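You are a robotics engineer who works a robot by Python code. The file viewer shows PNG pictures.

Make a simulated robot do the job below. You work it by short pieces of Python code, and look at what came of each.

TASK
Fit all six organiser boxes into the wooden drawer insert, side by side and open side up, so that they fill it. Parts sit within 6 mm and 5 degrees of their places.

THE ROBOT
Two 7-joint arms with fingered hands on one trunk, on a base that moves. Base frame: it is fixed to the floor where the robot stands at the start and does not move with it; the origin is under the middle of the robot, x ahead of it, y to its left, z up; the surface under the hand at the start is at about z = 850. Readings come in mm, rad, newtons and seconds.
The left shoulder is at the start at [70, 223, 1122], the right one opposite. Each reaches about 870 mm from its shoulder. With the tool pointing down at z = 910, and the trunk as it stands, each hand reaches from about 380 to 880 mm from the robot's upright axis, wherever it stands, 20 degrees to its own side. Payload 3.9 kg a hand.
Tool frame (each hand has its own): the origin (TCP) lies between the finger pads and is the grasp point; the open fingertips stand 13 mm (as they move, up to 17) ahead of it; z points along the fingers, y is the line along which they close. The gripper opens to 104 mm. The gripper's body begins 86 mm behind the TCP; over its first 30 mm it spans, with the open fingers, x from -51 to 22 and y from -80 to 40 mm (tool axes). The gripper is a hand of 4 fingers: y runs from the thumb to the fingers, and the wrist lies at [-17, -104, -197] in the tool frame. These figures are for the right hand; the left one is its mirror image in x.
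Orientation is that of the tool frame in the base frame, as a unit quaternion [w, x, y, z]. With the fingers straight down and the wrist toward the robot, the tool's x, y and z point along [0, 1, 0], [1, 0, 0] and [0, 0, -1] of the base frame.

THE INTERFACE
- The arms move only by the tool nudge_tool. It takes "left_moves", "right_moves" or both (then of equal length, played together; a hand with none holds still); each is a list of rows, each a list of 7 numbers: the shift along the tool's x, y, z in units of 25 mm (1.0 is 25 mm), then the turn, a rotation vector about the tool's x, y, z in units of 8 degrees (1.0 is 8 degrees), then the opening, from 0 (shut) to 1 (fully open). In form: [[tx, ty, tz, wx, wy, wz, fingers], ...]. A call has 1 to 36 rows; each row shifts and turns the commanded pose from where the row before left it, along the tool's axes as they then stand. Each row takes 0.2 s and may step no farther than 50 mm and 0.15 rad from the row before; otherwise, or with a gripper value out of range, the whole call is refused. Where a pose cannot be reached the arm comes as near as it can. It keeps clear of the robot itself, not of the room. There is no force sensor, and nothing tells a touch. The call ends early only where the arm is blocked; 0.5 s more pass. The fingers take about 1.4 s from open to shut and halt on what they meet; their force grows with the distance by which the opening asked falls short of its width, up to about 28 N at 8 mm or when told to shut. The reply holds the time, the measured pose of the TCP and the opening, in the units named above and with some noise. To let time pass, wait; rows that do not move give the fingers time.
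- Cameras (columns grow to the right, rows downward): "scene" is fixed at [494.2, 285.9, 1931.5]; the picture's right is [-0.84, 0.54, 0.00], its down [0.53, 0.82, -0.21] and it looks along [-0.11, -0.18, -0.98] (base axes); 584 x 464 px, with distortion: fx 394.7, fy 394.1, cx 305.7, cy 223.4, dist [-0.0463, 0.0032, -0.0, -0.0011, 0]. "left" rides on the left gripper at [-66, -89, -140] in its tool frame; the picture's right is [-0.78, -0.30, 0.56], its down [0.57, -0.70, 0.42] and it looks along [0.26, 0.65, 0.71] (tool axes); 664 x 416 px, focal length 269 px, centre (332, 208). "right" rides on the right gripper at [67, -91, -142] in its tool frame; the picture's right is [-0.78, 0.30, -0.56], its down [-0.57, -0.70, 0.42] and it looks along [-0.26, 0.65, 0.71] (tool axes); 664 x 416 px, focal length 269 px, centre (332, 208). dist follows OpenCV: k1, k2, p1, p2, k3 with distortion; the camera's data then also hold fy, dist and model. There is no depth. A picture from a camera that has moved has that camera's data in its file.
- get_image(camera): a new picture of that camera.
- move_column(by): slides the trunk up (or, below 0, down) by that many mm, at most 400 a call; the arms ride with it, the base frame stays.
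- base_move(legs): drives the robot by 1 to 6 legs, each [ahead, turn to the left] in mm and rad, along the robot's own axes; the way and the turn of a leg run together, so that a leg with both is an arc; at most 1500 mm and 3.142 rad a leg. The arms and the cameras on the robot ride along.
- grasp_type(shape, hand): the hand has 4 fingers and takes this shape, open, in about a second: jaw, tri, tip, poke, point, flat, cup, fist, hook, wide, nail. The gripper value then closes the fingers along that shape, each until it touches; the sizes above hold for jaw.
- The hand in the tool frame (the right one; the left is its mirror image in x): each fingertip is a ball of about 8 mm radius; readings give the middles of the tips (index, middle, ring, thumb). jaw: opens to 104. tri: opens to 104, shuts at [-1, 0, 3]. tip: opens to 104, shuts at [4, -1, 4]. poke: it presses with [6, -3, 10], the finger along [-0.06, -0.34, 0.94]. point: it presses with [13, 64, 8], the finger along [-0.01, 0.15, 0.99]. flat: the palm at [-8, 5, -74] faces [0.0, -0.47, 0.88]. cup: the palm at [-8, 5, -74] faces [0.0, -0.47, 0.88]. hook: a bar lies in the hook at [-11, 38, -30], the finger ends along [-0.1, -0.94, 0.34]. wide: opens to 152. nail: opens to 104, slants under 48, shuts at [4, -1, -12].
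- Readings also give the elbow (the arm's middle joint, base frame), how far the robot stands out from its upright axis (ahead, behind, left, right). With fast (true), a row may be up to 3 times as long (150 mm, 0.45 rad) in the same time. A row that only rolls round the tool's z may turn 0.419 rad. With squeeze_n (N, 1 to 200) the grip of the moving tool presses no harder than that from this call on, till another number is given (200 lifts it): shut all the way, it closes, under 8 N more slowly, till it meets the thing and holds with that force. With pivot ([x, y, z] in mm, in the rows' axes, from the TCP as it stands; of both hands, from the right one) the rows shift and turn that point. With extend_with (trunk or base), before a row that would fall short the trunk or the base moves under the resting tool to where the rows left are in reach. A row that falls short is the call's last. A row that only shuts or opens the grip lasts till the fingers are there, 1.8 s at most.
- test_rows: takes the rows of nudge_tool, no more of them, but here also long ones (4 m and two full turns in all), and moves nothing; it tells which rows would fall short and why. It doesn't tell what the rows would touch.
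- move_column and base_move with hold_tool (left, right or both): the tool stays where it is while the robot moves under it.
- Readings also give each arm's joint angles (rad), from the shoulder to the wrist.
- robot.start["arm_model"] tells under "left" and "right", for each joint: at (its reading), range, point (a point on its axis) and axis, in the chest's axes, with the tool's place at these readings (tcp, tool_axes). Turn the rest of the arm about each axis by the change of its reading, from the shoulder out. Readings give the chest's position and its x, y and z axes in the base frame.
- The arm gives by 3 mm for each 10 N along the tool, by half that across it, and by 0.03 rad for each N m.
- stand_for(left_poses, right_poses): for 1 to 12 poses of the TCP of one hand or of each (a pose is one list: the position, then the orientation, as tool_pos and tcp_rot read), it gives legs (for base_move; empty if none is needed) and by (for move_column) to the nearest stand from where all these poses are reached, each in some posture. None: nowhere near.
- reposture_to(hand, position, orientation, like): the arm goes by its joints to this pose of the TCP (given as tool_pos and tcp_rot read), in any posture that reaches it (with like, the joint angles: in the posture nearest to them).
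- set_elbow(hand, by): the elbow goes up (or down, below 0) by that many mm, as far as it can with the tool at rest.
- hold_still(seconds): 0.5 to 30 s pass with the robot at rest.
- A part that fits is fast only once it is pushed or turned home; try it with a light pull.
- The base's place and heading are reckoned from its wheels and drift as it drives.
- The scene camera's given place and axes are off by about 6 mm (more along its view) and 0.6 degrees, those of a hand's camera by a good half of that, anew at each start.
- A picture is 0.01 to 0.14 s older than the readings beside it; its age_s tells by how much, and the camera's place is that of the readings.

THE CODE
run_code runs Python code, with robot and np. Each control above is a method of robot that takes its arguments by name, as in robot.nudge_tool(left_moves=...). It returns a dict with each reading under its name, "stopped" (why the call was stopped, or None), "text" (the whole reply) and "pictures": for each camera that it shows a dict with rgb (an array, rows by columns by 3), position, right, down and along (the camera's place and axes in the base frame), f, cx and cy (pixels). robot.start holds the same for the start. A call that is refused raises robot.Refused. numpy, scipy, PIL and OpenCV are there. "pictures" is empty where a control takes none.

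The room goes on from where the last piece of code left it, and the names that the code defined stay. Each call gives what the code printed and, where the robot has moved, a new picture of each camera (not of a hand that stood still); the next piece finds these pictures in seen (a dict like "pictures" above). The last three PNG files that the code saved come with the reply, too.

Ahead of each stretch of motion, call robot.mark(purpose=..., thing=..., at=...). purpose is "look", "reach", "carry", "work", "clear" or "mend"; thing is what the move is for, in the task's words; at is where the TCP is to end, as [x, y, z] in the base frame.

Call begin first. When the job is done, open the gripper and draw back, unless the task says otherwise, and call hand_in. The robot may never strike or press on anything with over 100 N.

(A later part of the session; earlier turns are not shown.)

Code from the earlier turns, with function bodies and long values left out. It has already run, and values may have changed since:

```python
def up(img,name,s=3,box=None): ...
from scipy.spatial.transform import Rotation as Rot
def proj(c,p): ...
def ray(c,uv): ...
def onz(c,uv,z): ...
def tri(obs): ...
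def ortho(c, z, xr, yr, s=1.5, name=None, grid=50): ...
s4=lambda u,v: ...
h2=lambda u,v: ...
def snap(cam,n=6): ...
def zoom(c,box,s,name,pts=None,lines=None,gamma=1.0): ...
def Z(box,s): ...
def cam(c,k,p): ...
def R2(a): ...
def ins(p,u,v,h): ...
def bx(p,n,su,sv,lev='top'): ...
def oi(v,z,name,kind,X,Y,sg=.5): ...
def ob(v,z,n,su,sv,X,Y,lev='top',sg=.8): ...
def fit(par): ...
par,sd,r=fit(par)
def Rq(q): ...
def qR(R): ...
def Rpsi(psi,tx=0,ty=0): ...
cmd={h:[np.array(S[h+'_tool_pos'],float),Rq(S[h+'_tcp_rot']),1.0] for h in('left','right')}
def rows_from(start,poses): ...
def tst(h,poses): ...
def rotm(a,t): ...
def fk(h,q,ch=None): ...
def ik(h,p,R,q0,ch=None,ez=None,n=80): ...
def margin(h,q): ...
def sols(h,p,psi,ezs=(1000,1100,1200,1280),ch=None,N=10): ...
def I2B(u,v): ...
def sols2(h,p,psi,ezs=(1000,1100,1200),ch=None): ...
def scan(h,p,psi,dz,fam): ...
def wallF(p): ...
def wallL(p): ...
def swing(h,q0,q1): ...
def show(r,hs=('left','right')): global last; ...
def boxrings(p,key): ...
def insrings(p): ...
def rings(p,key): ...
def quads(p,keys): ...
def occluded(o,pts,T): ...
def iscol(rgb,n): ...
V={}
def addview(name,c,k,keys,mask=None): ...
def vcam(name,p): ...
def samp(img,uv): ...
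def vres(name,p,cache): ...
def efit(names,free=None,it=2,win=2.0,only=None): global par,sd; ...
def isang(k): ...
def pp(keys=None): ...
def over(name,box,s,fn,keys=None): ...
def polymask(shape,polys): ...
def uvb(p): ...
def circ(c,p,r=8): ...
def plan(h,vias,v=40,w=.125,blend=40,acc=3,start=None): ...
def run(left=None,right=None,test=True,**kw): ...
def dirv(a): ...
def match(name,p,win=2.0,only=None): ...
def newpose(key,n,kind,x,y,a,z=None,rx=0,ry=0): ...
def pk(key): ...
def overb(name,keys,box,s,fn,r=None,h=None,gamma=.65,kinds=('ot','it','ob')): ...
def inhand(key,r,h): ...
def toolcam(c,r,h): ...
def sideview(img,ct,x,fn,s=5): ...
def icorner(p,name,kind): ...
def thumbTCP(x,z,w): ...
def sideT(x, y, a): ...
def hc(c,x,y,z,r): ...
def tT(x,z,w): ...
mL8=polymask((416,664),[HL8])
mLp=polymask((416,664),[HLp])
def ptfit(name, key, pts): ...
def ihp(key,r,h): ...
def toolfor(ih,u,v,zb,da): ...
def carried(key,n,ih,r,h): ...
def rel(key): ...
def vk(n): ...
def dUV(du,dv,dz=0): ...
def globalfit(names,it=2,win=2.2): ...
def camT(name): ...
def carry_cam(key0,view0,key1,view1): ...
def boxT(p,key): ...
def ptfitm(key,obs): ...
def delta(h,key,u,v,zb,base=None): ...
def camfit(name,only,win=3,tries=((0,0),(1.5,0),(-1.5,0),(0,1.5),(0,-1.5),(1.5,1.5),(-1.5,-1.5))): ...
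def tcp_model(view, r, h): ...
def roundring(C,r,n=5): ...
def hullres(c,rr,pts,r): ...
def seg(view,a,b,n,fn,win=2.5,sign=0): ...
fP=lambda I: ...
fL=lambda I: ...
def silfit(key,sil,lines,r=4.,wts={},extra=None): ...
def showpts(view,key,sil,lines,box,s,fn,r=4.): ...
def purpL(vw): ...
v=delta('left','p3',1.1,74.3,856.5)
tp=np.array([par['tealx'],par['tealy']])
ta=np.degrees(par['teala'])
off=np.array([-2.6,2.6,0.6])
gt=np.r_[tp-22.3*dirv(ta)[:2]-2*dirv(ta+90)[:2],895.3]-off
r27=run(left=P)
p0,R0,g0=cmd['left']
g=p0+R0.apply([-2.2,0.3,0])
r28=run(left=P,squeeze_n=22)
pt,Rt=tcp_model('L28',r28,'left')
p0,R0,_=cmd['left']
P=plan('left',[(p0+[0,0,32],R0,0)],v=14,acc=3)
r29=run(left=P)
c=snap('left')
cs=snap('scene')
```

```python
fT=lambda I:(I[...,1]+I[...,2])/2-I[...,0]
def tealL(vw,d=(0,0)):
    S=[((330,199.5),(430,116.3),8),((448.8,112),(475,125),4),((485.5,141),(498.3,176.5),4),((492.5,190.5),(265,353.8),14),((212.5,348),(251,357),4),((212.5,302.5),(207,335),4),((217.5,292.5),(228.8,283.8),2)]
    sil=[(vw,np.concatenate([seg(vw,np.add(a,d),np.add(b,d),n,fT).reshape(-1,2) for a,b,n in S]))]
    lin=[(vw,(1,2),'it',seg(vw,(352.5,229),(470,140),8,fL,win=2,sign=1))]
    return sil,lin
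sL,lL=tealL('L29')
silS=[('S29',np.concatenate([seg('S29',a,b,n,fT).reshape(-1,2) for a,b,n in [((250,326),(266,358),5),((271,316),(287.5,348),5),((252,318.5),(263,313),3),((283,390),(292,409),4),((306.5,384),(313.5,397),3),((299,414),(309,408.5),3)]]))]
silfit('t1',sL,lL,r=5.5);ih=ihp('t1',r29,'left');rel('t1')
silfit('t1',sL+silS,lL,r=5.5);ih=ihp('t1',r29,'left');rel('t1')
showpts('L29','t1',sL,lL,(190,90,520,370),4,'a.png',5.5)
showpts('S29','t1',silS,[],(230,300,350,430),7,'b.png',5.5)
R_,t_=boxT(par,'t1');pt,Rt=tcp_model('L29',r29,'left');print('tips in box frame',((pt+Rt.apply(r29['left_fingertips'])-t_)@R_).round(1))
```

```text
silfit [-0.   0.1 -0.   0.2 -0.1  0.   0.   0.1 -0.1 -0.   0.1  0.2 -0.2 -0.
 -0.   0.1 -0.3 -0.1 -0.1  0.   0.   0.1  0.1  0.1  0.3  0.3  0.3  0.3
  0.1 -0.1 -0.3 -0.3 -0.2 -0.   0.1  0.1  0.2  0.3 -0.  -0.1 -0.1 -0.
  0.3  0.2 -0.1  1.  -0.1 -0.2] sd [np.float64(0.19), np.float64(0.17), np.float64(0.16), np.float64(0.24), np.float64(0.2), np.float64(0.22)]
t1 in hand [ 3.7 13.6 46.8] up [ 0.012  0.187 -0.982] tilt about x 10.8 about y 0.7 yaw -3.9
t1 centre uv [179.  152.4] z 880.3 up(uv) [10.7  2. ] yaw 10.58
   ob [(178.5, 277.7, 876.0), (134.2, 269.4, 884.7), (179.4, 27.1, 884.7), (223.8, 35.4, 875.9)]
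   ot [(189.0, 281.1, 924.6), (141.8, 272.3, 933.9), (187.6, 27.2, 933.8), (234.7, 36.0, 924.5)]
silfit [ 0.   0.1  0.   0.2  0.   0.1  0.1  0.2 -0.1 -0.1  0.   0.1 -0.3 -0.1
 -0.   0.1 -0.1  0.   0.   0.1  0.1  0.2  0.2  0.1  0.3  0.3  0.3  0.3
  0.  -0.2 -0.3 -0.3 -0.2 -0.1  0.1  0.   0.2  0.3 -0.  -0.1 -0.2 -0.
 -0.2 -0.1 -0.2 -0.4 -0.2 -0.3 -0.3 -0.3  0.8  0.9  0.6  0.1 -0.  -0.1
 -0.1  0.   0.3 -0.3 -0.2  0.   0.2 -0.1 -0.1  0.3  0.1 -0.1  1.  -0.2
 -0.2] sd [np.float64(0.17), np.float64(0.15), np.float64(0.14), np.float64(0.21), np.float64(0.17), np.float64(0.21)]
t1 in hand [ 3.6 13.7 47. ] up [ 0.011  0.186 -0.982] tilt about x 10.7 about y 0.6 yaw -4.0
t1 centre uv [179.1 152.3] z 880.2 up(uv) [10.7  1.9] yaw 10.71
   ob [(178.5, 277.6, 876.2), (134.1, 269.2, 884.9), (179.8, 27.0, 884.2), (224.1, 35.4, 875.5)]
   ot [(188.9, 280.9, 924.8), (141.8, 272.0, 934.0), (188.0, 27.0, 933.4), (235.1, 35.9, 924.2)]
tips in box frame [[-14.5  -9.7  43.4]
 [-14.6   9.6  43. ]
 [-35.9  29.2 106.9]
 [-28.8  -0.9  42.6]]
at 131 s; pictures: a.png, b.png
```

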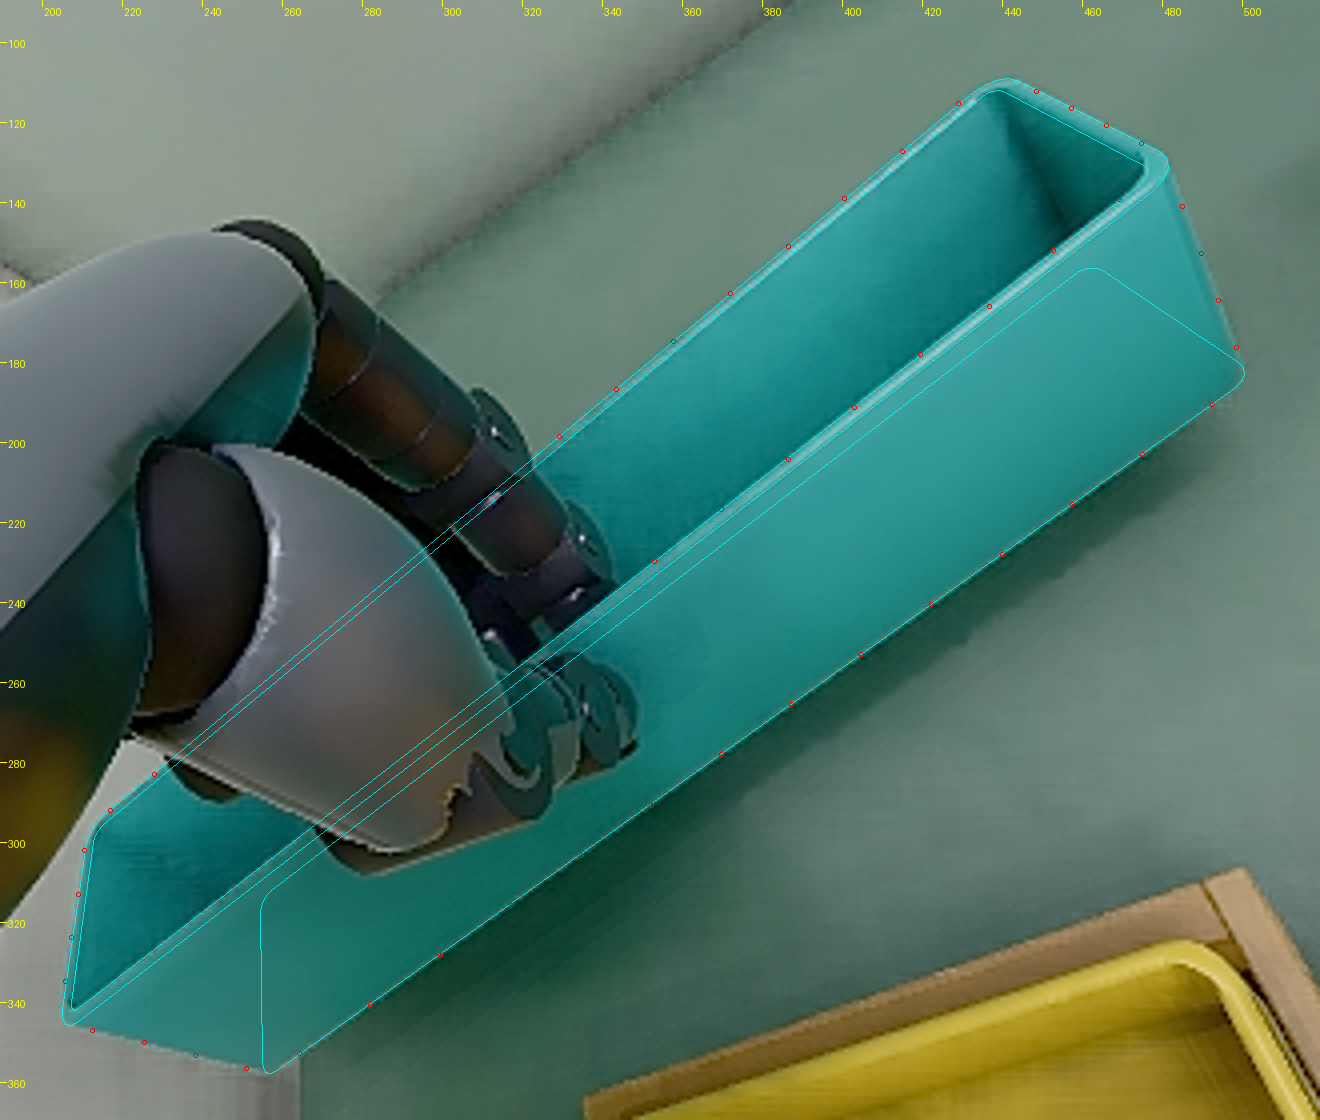

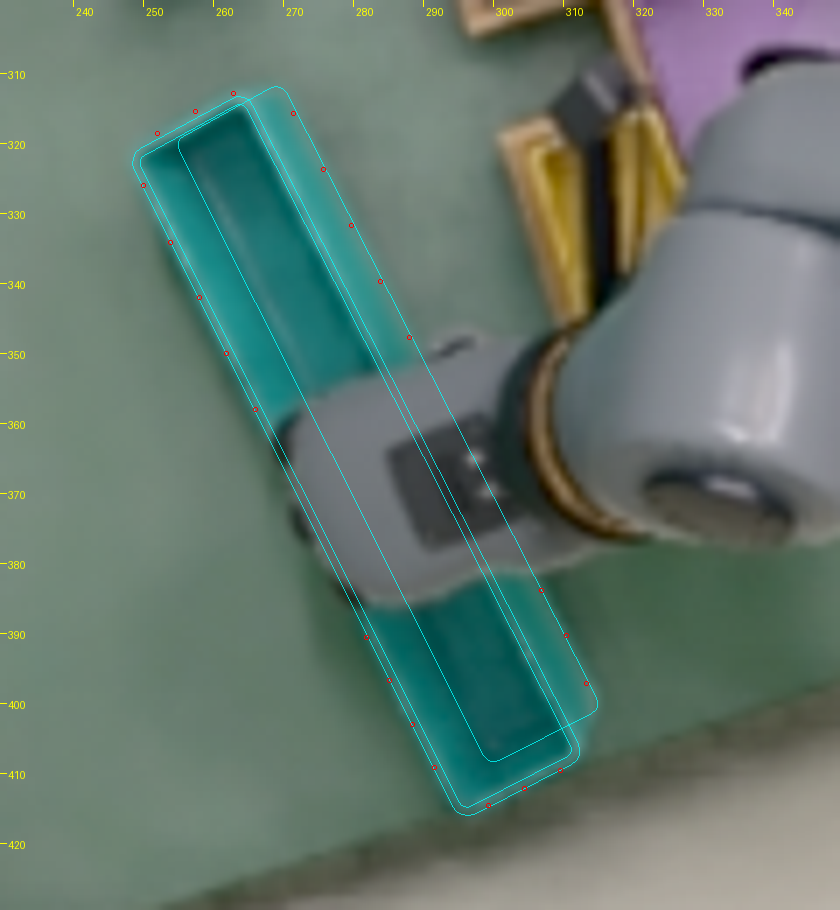

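```python
p0,R0,_=cmd['left']
vA=delta('left','t1',172,146,930);vA=(vA[0],R0*Rot.from_rotvec((R0.inv()*vA[1]).as_rotvec()*.5),0)
vB=delta('left','t1',105,128,934);vC=delta('left','t1',-66,6,932);vD=delta('left','t1',-74.7,-0.3,916)
robot.mark(purpose='carry',thing='teal organiser box',at=delta('left','t1',-74.7,-0.3,857)[0].tolist())
P=plan('left',[vA,vB,vC,vD],v=26,w=.08,blend=20,acc=4)
# check the swept box
Rb,tb=boxT(par,'t1');C=np.r_[boxrings(par,'t1')['ob'],boxrings(par,'t1')['ot']]
for p,R,g in P:
    X=p+(R*R0.inv()).apply(C-p0);U=np.array([uvb(x) for x in X]);print(U.min(0).round(),U.max(0).round(),X[:,2].min().round())
print(tst('left',P+plan('left',[delta('left','t1',-74.7,-0.3,857)],start=P[-1]))['text'])
```

```text
[134.  26.] [232. 280.] 882.0
[134.  25.] [225. 279.] 894.0
[133.  23.] [215. 276.] 912.0
[122.  17.] [191. 270.] 927.0
[104.  11.] [163. 262.] 930.0
[85.  4.] [136. 254.] 933.0
[65. -8.] [113. 241.] 934.0
[ 45. -22.] [ 94. 227.] 934.0
[ 25. -36.] [ 74. 213.] 933.0
[  5. -51.] [ 54. 199.] 933.0
[-15. -65.] [ 34. 185.] 933.0
[-35. -79.] [ 14. 170.] 933.0
[-55. -93.] [ -6. 156.] 932.0
[ -75. -107.] [-26. 142.] 932.0
[ -89. -118.] [-40. 131.] 929.0
[ -96. -123.] [-48. 126.] 921.0
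[ -99. -125.] [-50. 124.] 916.0
every row is in reach
left fingertips at the last pose, as now bent (base frame): [[308.0, 270.0, 898.0], [313.0, 287.0, 898.0], [297.0, 311.0, 963.0], [297.0, 281.0, 898.0]]
at 131 s; pictures: scene
```

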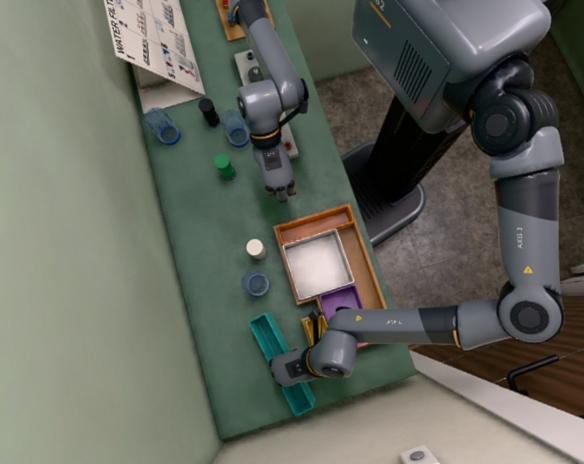

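```python
r30=run(left=P)
newpose('Pp','purple','insert',*I2B(1,74.3),par['p3a'])
c=snap('left');addview('L30',c,'L',['ins','Y','W','K','O','Pp'],mL8);V['L30']['crowd']=['t2']
carry_cam('t1','L29','t2','L30')
camfit('L30',['ins','W','K','O'])
carry_cam('t1','L29','t2','L30')
sL,lL=tealL('L30')
silfit('t2',sL,lL,r=5.5);ihp('t2',r30,'left');rel('t2')
cs=snap('scene');addview('S30',cs,'S',['ins','Y','W','K','O','Pp']);V['S30']['crowd']=['t2']
cr=snap('right');addview('R30',cr,'R',['ins','Y','W','K','O','Pp'],V['R17']['mask']);V['R30']['crowd']=['t2']
camfit('R30',['ins','W','K','O','Y'])
overb('L30',['t2','ins','W','K','O','Pp'],(170,40,620,416),3,'a.png',r30,'left')
overb('R30',['t2','ins','W','K','O','Pp'],(130,20,380,290),4,'b.png',kinds=('ot','ob'))
overb('S30',['t2','ins','Y','W','K','O','Pp'],(265,195,415,375),6,'c.png',kinds=('ot',))
```

```text
stopped None t 134.9 chest [0.4, -0.5, 1373.4]
left [302.7 278.  958.5] err [-3.1  1.4 -0.1] [0.02 0.22 0.02] grip 1.4 q [-0.955, 1.103, -0.244, 2.299, -0.398, -0.255, 1.049] elbow [-98.5, 455.7, 1304.8]
tips [[-8.2, 7.3, 2.9], [11.1, 5.8, 3.2], [29.9, -4.4, -63.6], [-0.4, -7.4, 1.0]]
left [2.84217094e-14 2.84217094e-14 2.27373675e-13] [1.11022302e-16 0.00000000e+00 1.11022302e-16]
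camfit 96 of 101
L30_0 0.09±0.41 | L30_1 0.35±0.31 | L30_2 -0.64±0.31 | L30_3 -0.01±0.06 | L30_4 -0.05±0.07 | L30_5 -0.01±0.05
silfit [ 0.1 -0.  -0.1 -0.  -0.1  0.1 -0.1  0.3  0.   0.1  0.2  0.2 -0.1 -0.2
 -0.1 -0.1 -0.   0.  -0.1  0.   0.1  0.1 -0.   0.   0.1  0.   0.1  0.1
  0.1  0.2 -0.2 -0.2 -0.1 -0.  -0.1  0.1  0.3  0.1  0.1 -0.  -0.   0.
  0.2  0.3 -0.  -0.1 -0.  -0. ] sd [np.float64(0.19), np.float64(0.19), np.float64(0.18), np.float64(0.21), np.float64(0.17), np.float64(0.21)]
t2 in hand [ 1.8 13.2 46.9] up [ 0.011  0.196 -0.981] tilt about x 11.3 about y 0.6 yaw -4.0
t2 centre uv [-75.2  -4.3] z 914.9 up(uv) [0.6 0.1] yaw 0.19
   ob [(-52.6, 119.1, 914.5), (-98.6, 118.9, 915.0), (-97.8, -127.6, 915.2), (-51.8, -127.5, 914.7)]
   ot [(-50.6, 120.5, 964.3), (-99.5, 120.4, 964.8), (-98.6, -129.0, 965.1), (-49.8, -128.8, 964.5)]
scene [0.00000000e+00 5.68434189e-14 0.00000000e+00] [0.00000000e+00 0.00000000e+00 1.11022302e-16]
right [0.00000000e+00 0.00000000e+00 2.27373675e-13] [0. 0. 0.]
camfit 91 of 119
R30_0 -0.32±0.43 | R30_1 0.25±0.36 | R30_2 0.14±0.38 | R30_3 -0.12±0.05 | R30_4 -0.07±0.06 | R30_5 0.06±0.08
at 135 s; pictures: scene, left, a.png, b.png, c.png
```

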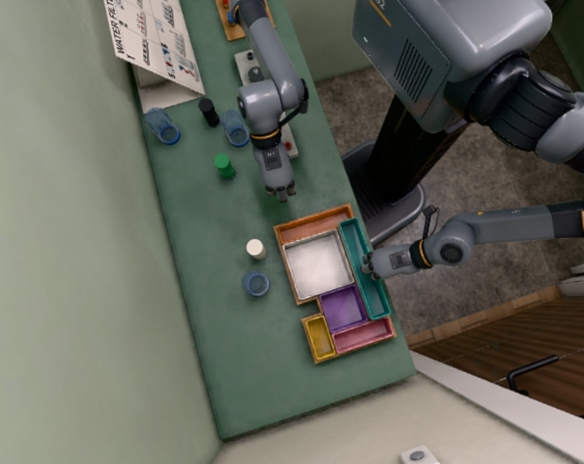

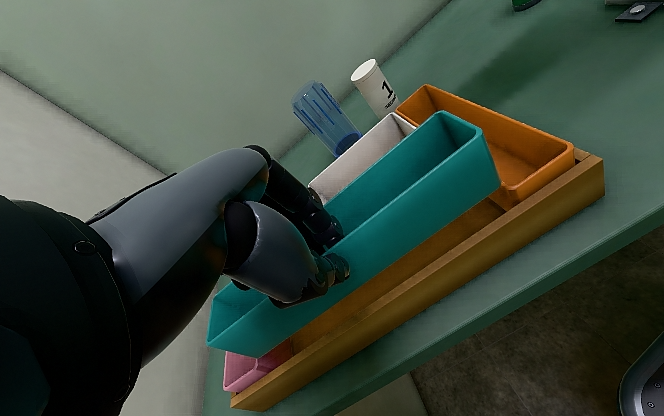

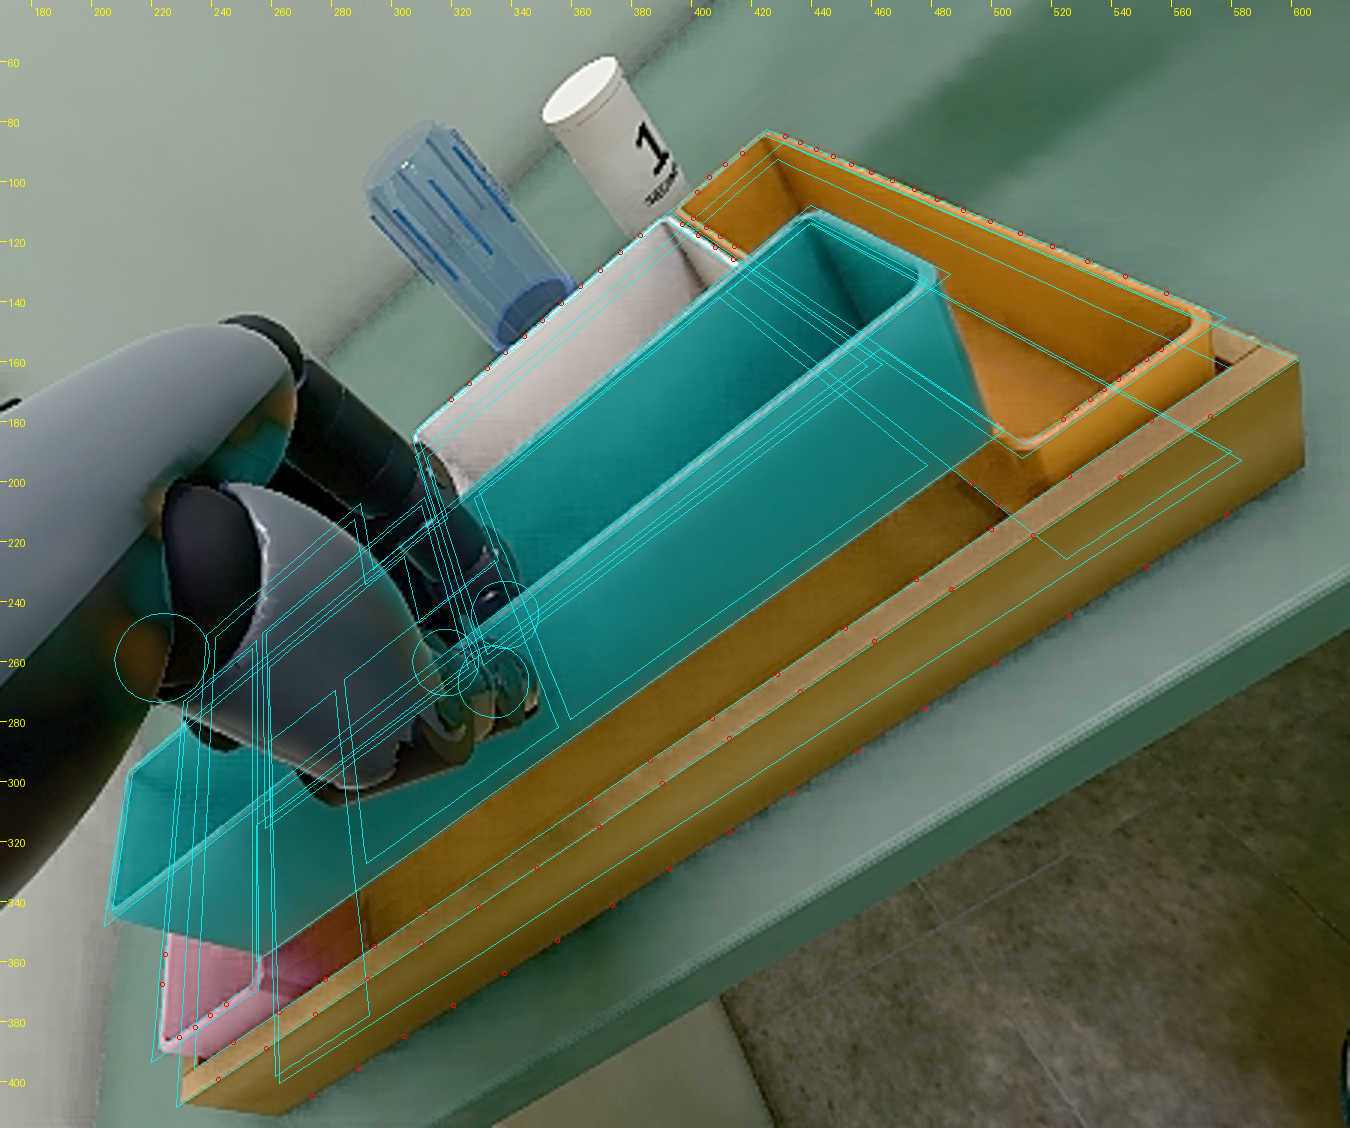

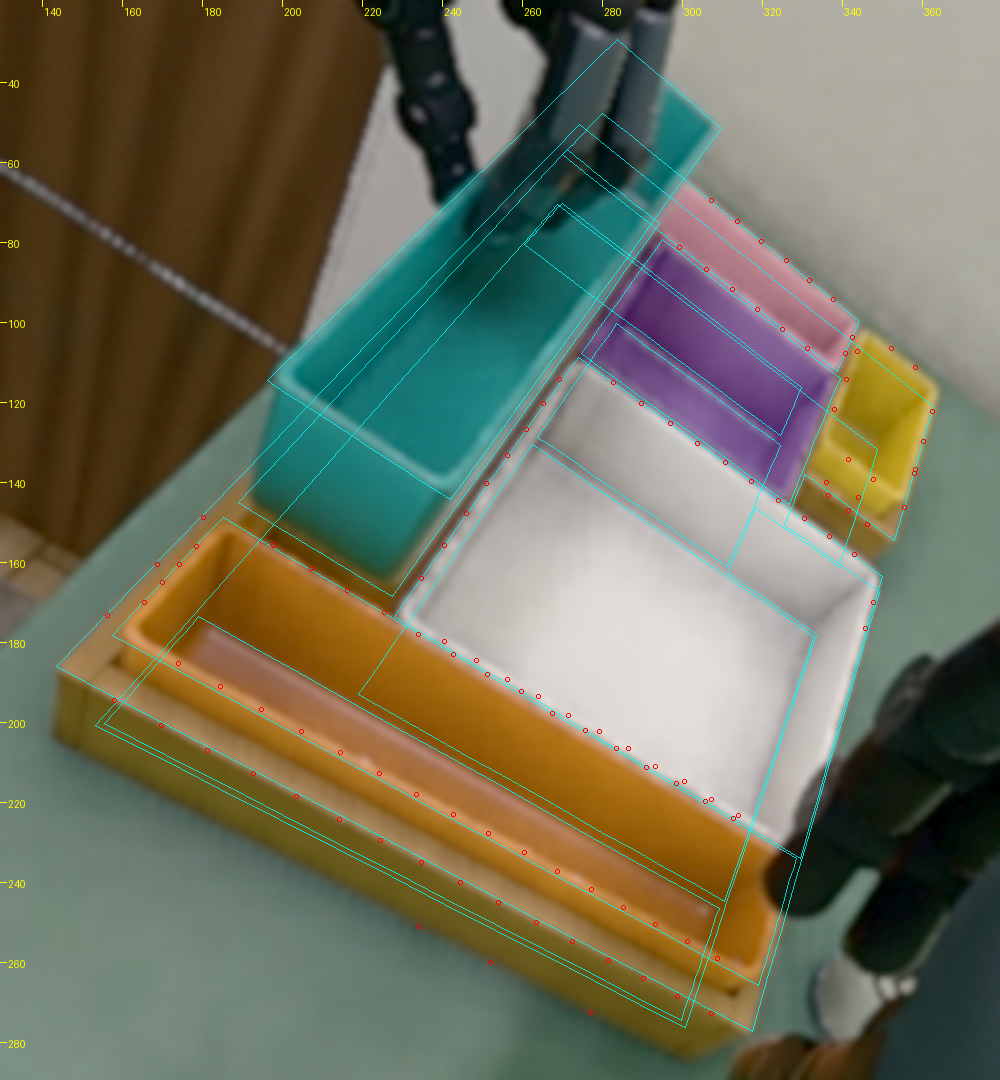

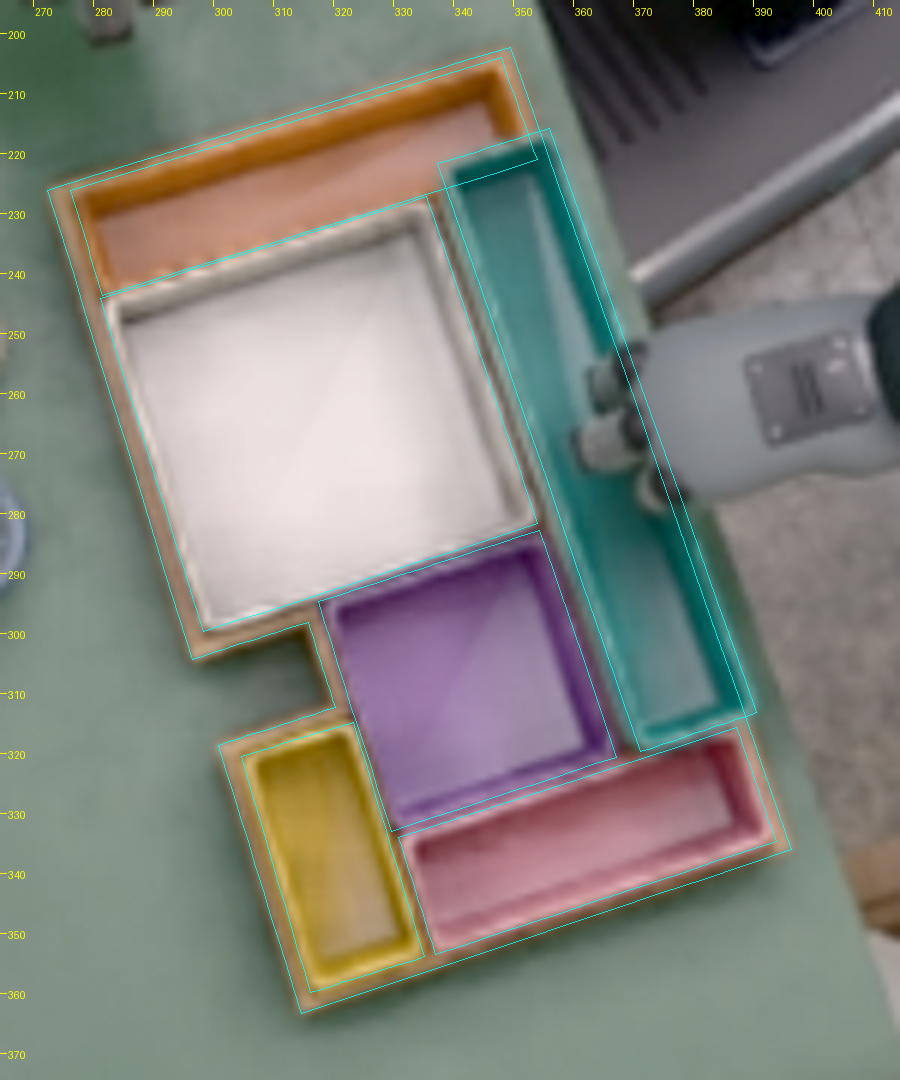

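```python
vs=[delta('left','t2',u,-0.6,z) for u,z in((-75.8,912),(-75.8,900),(-74.4,894),(-74.4,882))]
robot.mark(purpose='carry',thing='teal organiser box',at=delta('left','t2',-74.7,-0.5,857.5)[0].tolist())
P=plan('left',vs,v=7,blend=2,acc=2)
r31=run(left=P)
c=snap('left');addview('L31',c,'L',['ins','Y','W','K','O','Pp'],mL8);V['L31']['crowd']=['t3']
carry_cam('t2','L30','t3','L31')
camfit('L31',['ins','W','K','O'])
carry_cam('t2','L30','t3','L31');rel('t3')
cs=snap('scene');addview('S31',cs,'S',['ins','Y','W','K','O','Pp'])
cr=snap('right');addview('R31',cr,'R',['ins','Y','W','K','O','Pp'],V['R17']['mask']);V['R31']['crowd']=['t3']
camfit('R31',['ins','W','K','O','Y'])
overb('L31',['t3','ins'],(170,40,620,416),3,'a.png',r31,'left',kinds=('ot','it'))
overb('R31',['t3'],(130,20,380,290),4,'b.png',kinds=('ot',))
overb('S31',['t3','ins','Y','W','K','O','Pp'],(265,195,415,375),6,'c.png',kinds=('ot',))
```

```text
stopped None t 136.4 chest [0.5, -0.6, 1373.4]
left [304.7 281.8 926.1] err [-2.3  1.7  0.6] [0.19 0.16 0.14] grip 1.4 q [-0.88, 1.011, -0.312, 2.187, -0.433, -0.208, 1.007] elbow [-101.0, 443.6, 1279.5]
tips [[-8.2, 7.3, 2.9], [11.1, 5.8, 3.2], [29.9, -4.4, -63.6], [-0.4, -7.4, 1.0]]
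left [0. 0. 0.] [1.11022302e-16 0.00000000e+00 1.11022302e-16]
camfit 103 of 114
L31_0 0.15±0.37 | L31_1 -0.30±0.25 | L31_2 -1.24±0.19 | L31_3 -0.06±0.05 | L31_4 0.04±0.06 | L31_5 -0.04±0.03
t3 centre uv [-74.5  -0.6] z 883.3 up(uv) [ 0.1 -0.2] yaw 0.08
   ob [(-51.7, 122.7, 883.7), (-97.7, 122.6, 883.8), (-97.4, -123.9, 882.9), (-51.3, -123.9, 882.8)]
   ot [(-50.2, 123.9, 933.5), (-99.0, 123.8, 933.6), (-98.6, -125.5, 932.7), (-49.8, -125.4, 932.6)]
scene [0.00000000e+00 5.68434189e-14 0.00000000e+00] [0.00000000e+00 0.00000000e+00 1.11022302e-16]
right [0.00000000e+00 0.00000000e+00 2.27373675e-13] [0.00000000e+00 0.00000000e+00 1.11022302e-16]
camfit 90 of 118
R31_0 -0.56±0.43 | R31_1 0.38±0.36 | R31_2 -0.07±0.38 | R31_3 -0.09±0.05 | R31_4 -0.08±0.06 | R31_5 0.04±0.08
at 136 s; pictures: scene, left, a.png, b.png, c.png
```

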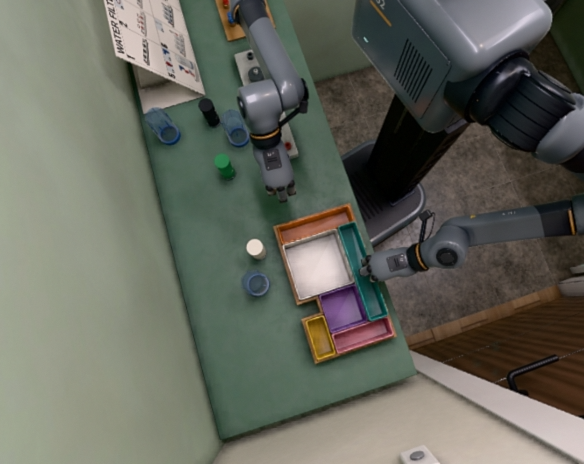

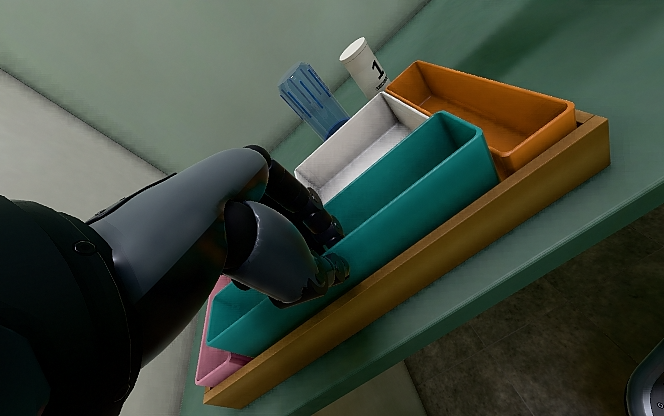

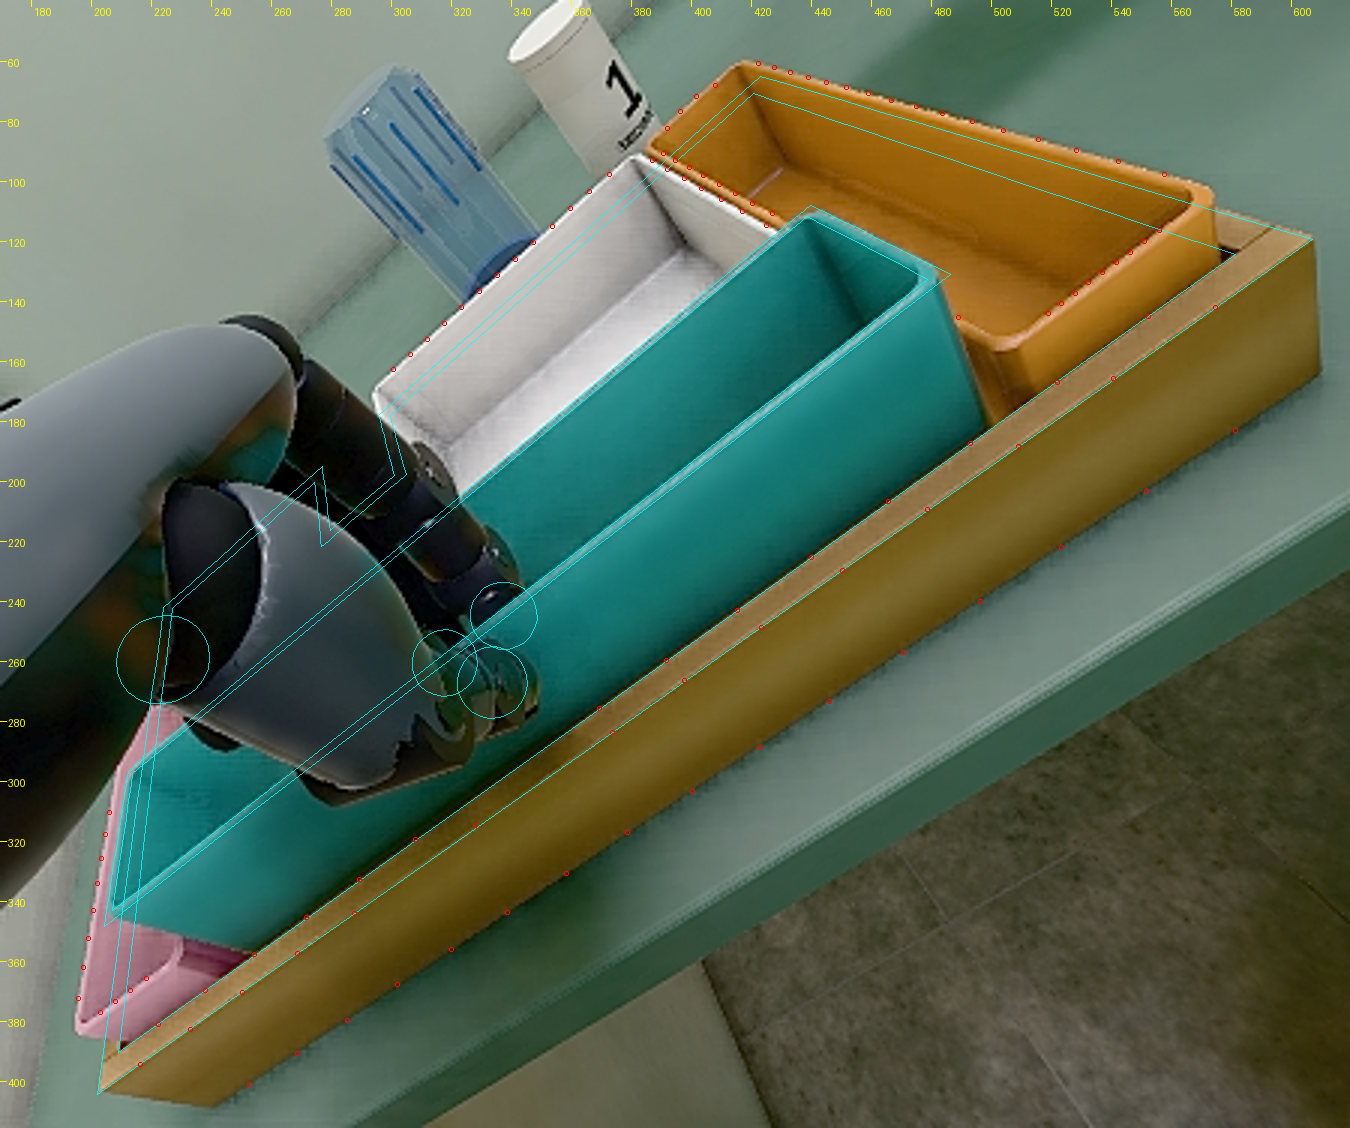

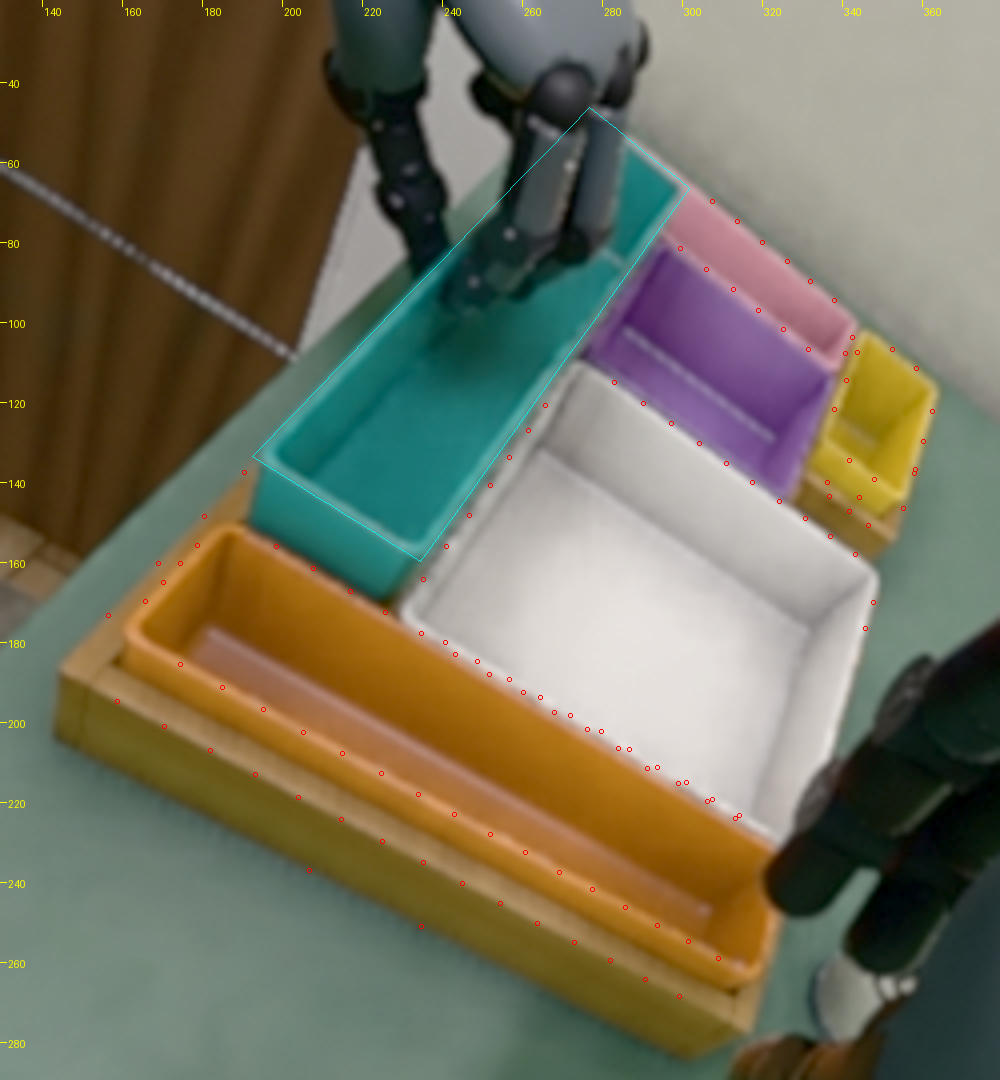

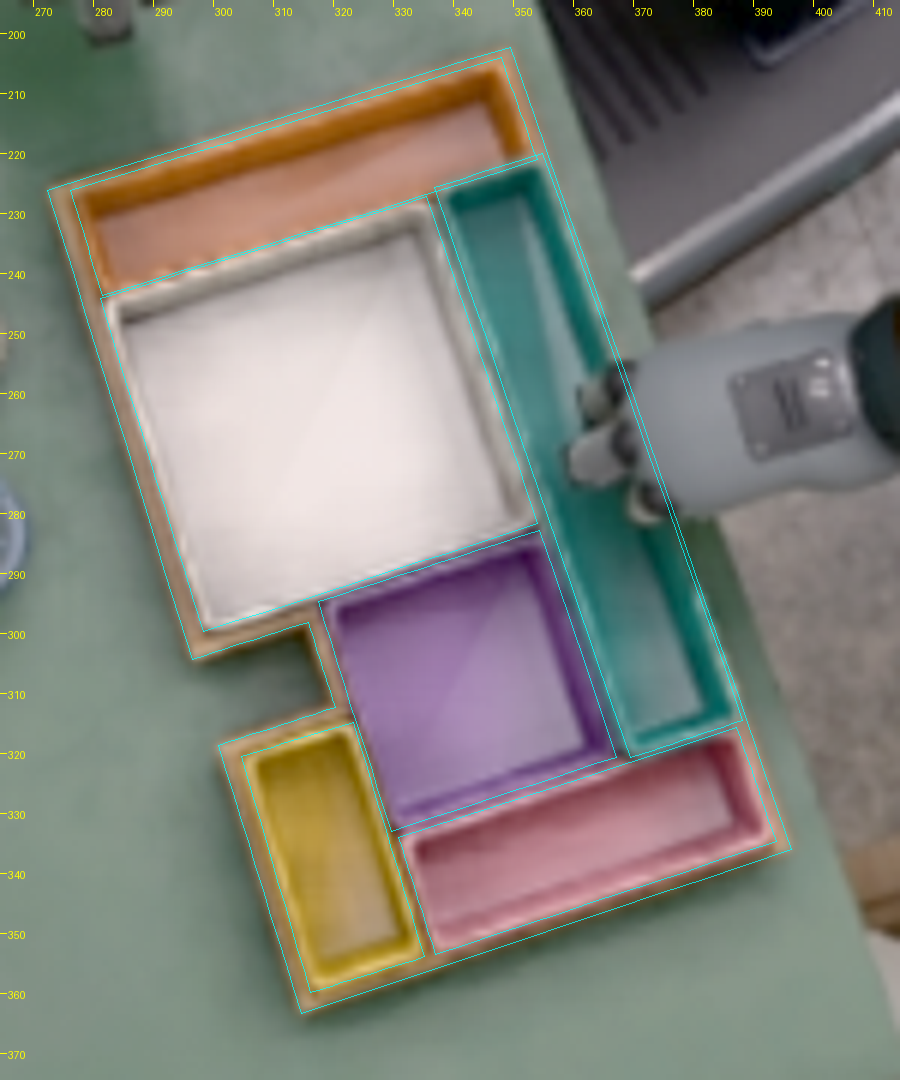

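```python
vs=[delta('left','t3',-74.9,-0.3,858.2)]
robot.mark(purpose='carry',thing='teal organiser box',at=vs[0][0].tolist())
P=plan('left',vs,v=8,acc=2)
r32=run(left=P)
c=snap('left');addview('L32',c,'L',['ins','Y','W','K','O','Pp'],mL8);V['L32']['crowd']=['t4']
carry_cam('t3','L31','t4','L32')
camfit('L32',['ins','W','K','O'])
carry_cam('t3','L31','t4','L32');rel('t4')
overb('L32',['t4','ins'],(170,40,620,416),3,'a.png',r32,'left',kinds=('ot','it'))
```

```text
stopped None t 138.0 chest [0.1, 0.2, 1373.9]
left [304.2 281.9 906.4] err [-2.5  1.2  6. ] [-0.07  0.17  0.17] grip 1.8 q [-0.841, 0.958, -0.34, 2.114, -0.442, -0.166, 0.986] elbow [-98.8, 433.4, 1261.9]
tips [[-8.2, 7.3, 2.9], [11.1, 5.8, 3.2], [29.9, -4.4, -63.6], [-0.4, -7.4, 1.0]]
left [2.84217094e-14 0.00000000e+00 0.00000000e+00] [1.11022302e-16 0.00000000e+00 1.11022302e-16]
camfit 102 of 110
L32_0 0.48±0.34 | L32_1 0.49±0.24 | L32_2 -0.71±0.31 | L32_3 -0.08±0.06 | L32_4 0.07±0.07 | L32_5 0.05±0.04
t4 centre uv [-75.1   0.1] z 862.5 up(uv) [0.  0.4] yaw -0.12
   ob [(-51.8, 123.3, 861.7), (-97.8, 123.4, 861.7), (-98.3, -123.1, 863.3), (-52.3, -123.2, 863.3)]
   ot [(-50.4, 125.0, 911.5), (-99.2, 125.1, 911.5), (-99.7, -124.2, 913.1), (-50.9, -124.3, 913.1)]
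at 138 s; pictures: scene, left, a.png
```

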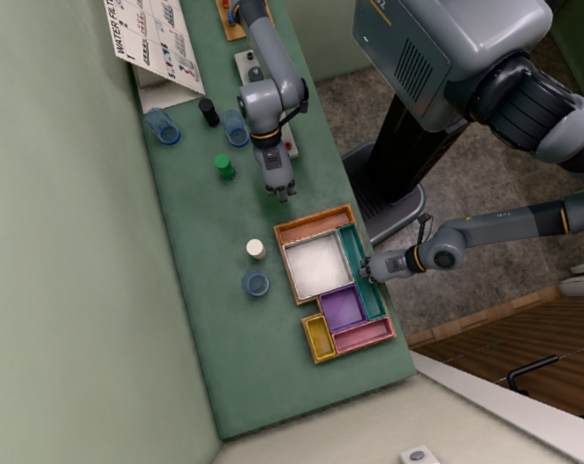

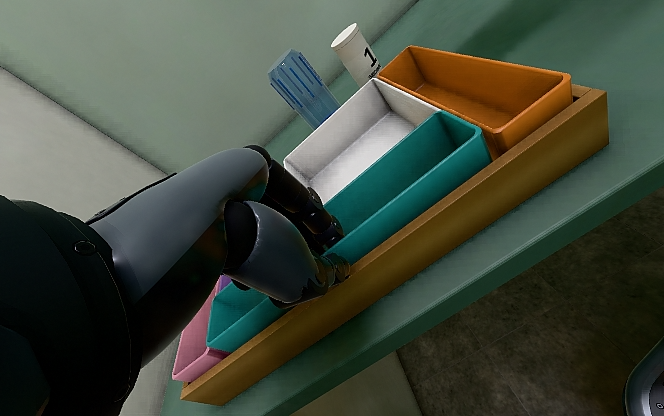

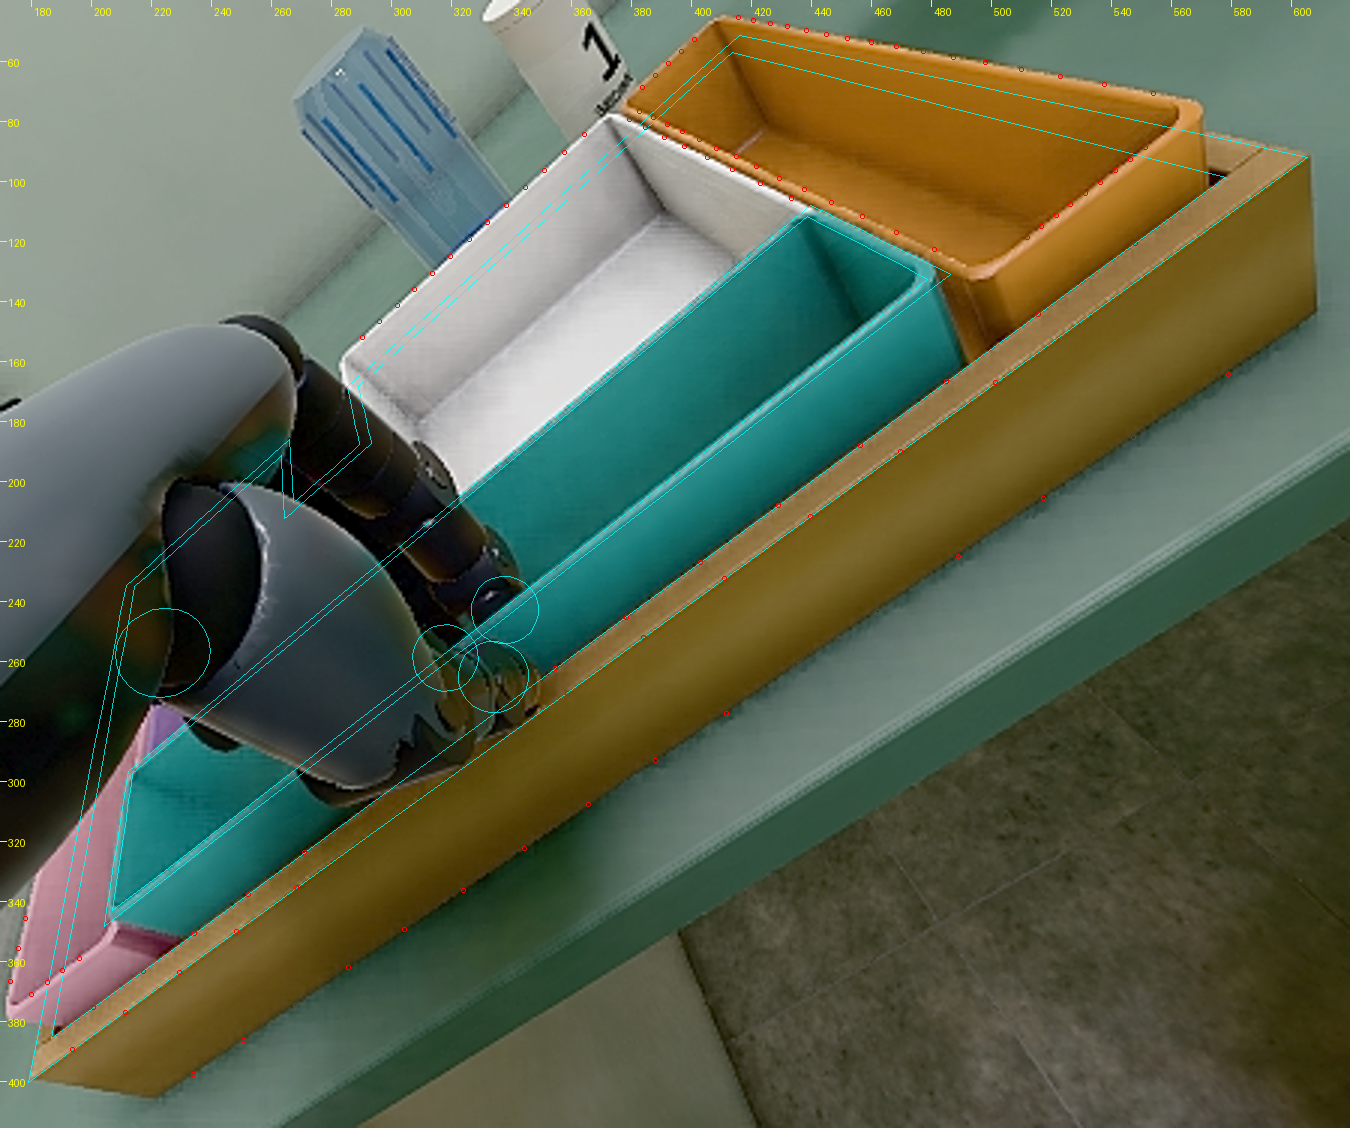

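```python
p0,R0,_=cmd['left']
p1=p0+[0,0,4.5]
robot.mark(purpose='clear',thing='teal organiser box',at=p1.tolist())
r33=run(left=[(p1,R0,0),(p1,R0,.2)])
c=snap('left');addview('L33',c,'L',['ins','Y','W','K','O','Pp','T'],mLp)
newpose('T','teal','insert',*I2B(-75,0),par['t4a'])
camfit('L33',['ins','W','K','O'])
overb('L33',['T','ins'],(170,40,620,416),3,'a.png',r33,'left',kinds=('ot','it'))
```

```text
stopped None t 139.6 chest [1.1, -1.5, 1373.2]
left [304.1 282.  906.8] err [-2.6  1.3  1.9] [0.25 0.12 0.21] grip 23.2 q [-0.845, 0.956, -0.339, 2.117, -0.443, -0.169, 0.983] elbow [-104.5, 432.4, 1261.0]
tips [[-7.8, 18.1, 4.3], [11.5, 17.9, 4.9], [30.6, -6.6, -55.8], [-0.2, -20.2, 3.1]]
left [0.00000000e+00 0.00000000e+00 2.27373675e-13] [0. 0. 0.]
camfit 114 of 123
L33_0 -0.21±0.34 | L33_1 -0.58±0.25 | L33_2 -1.53±0.27 | L33_3 0.00±0.06 | L33_4 0.05±0.07 | L33_5 -0.03±0.03
at 140 s; pictures: scene, left, a.png
```

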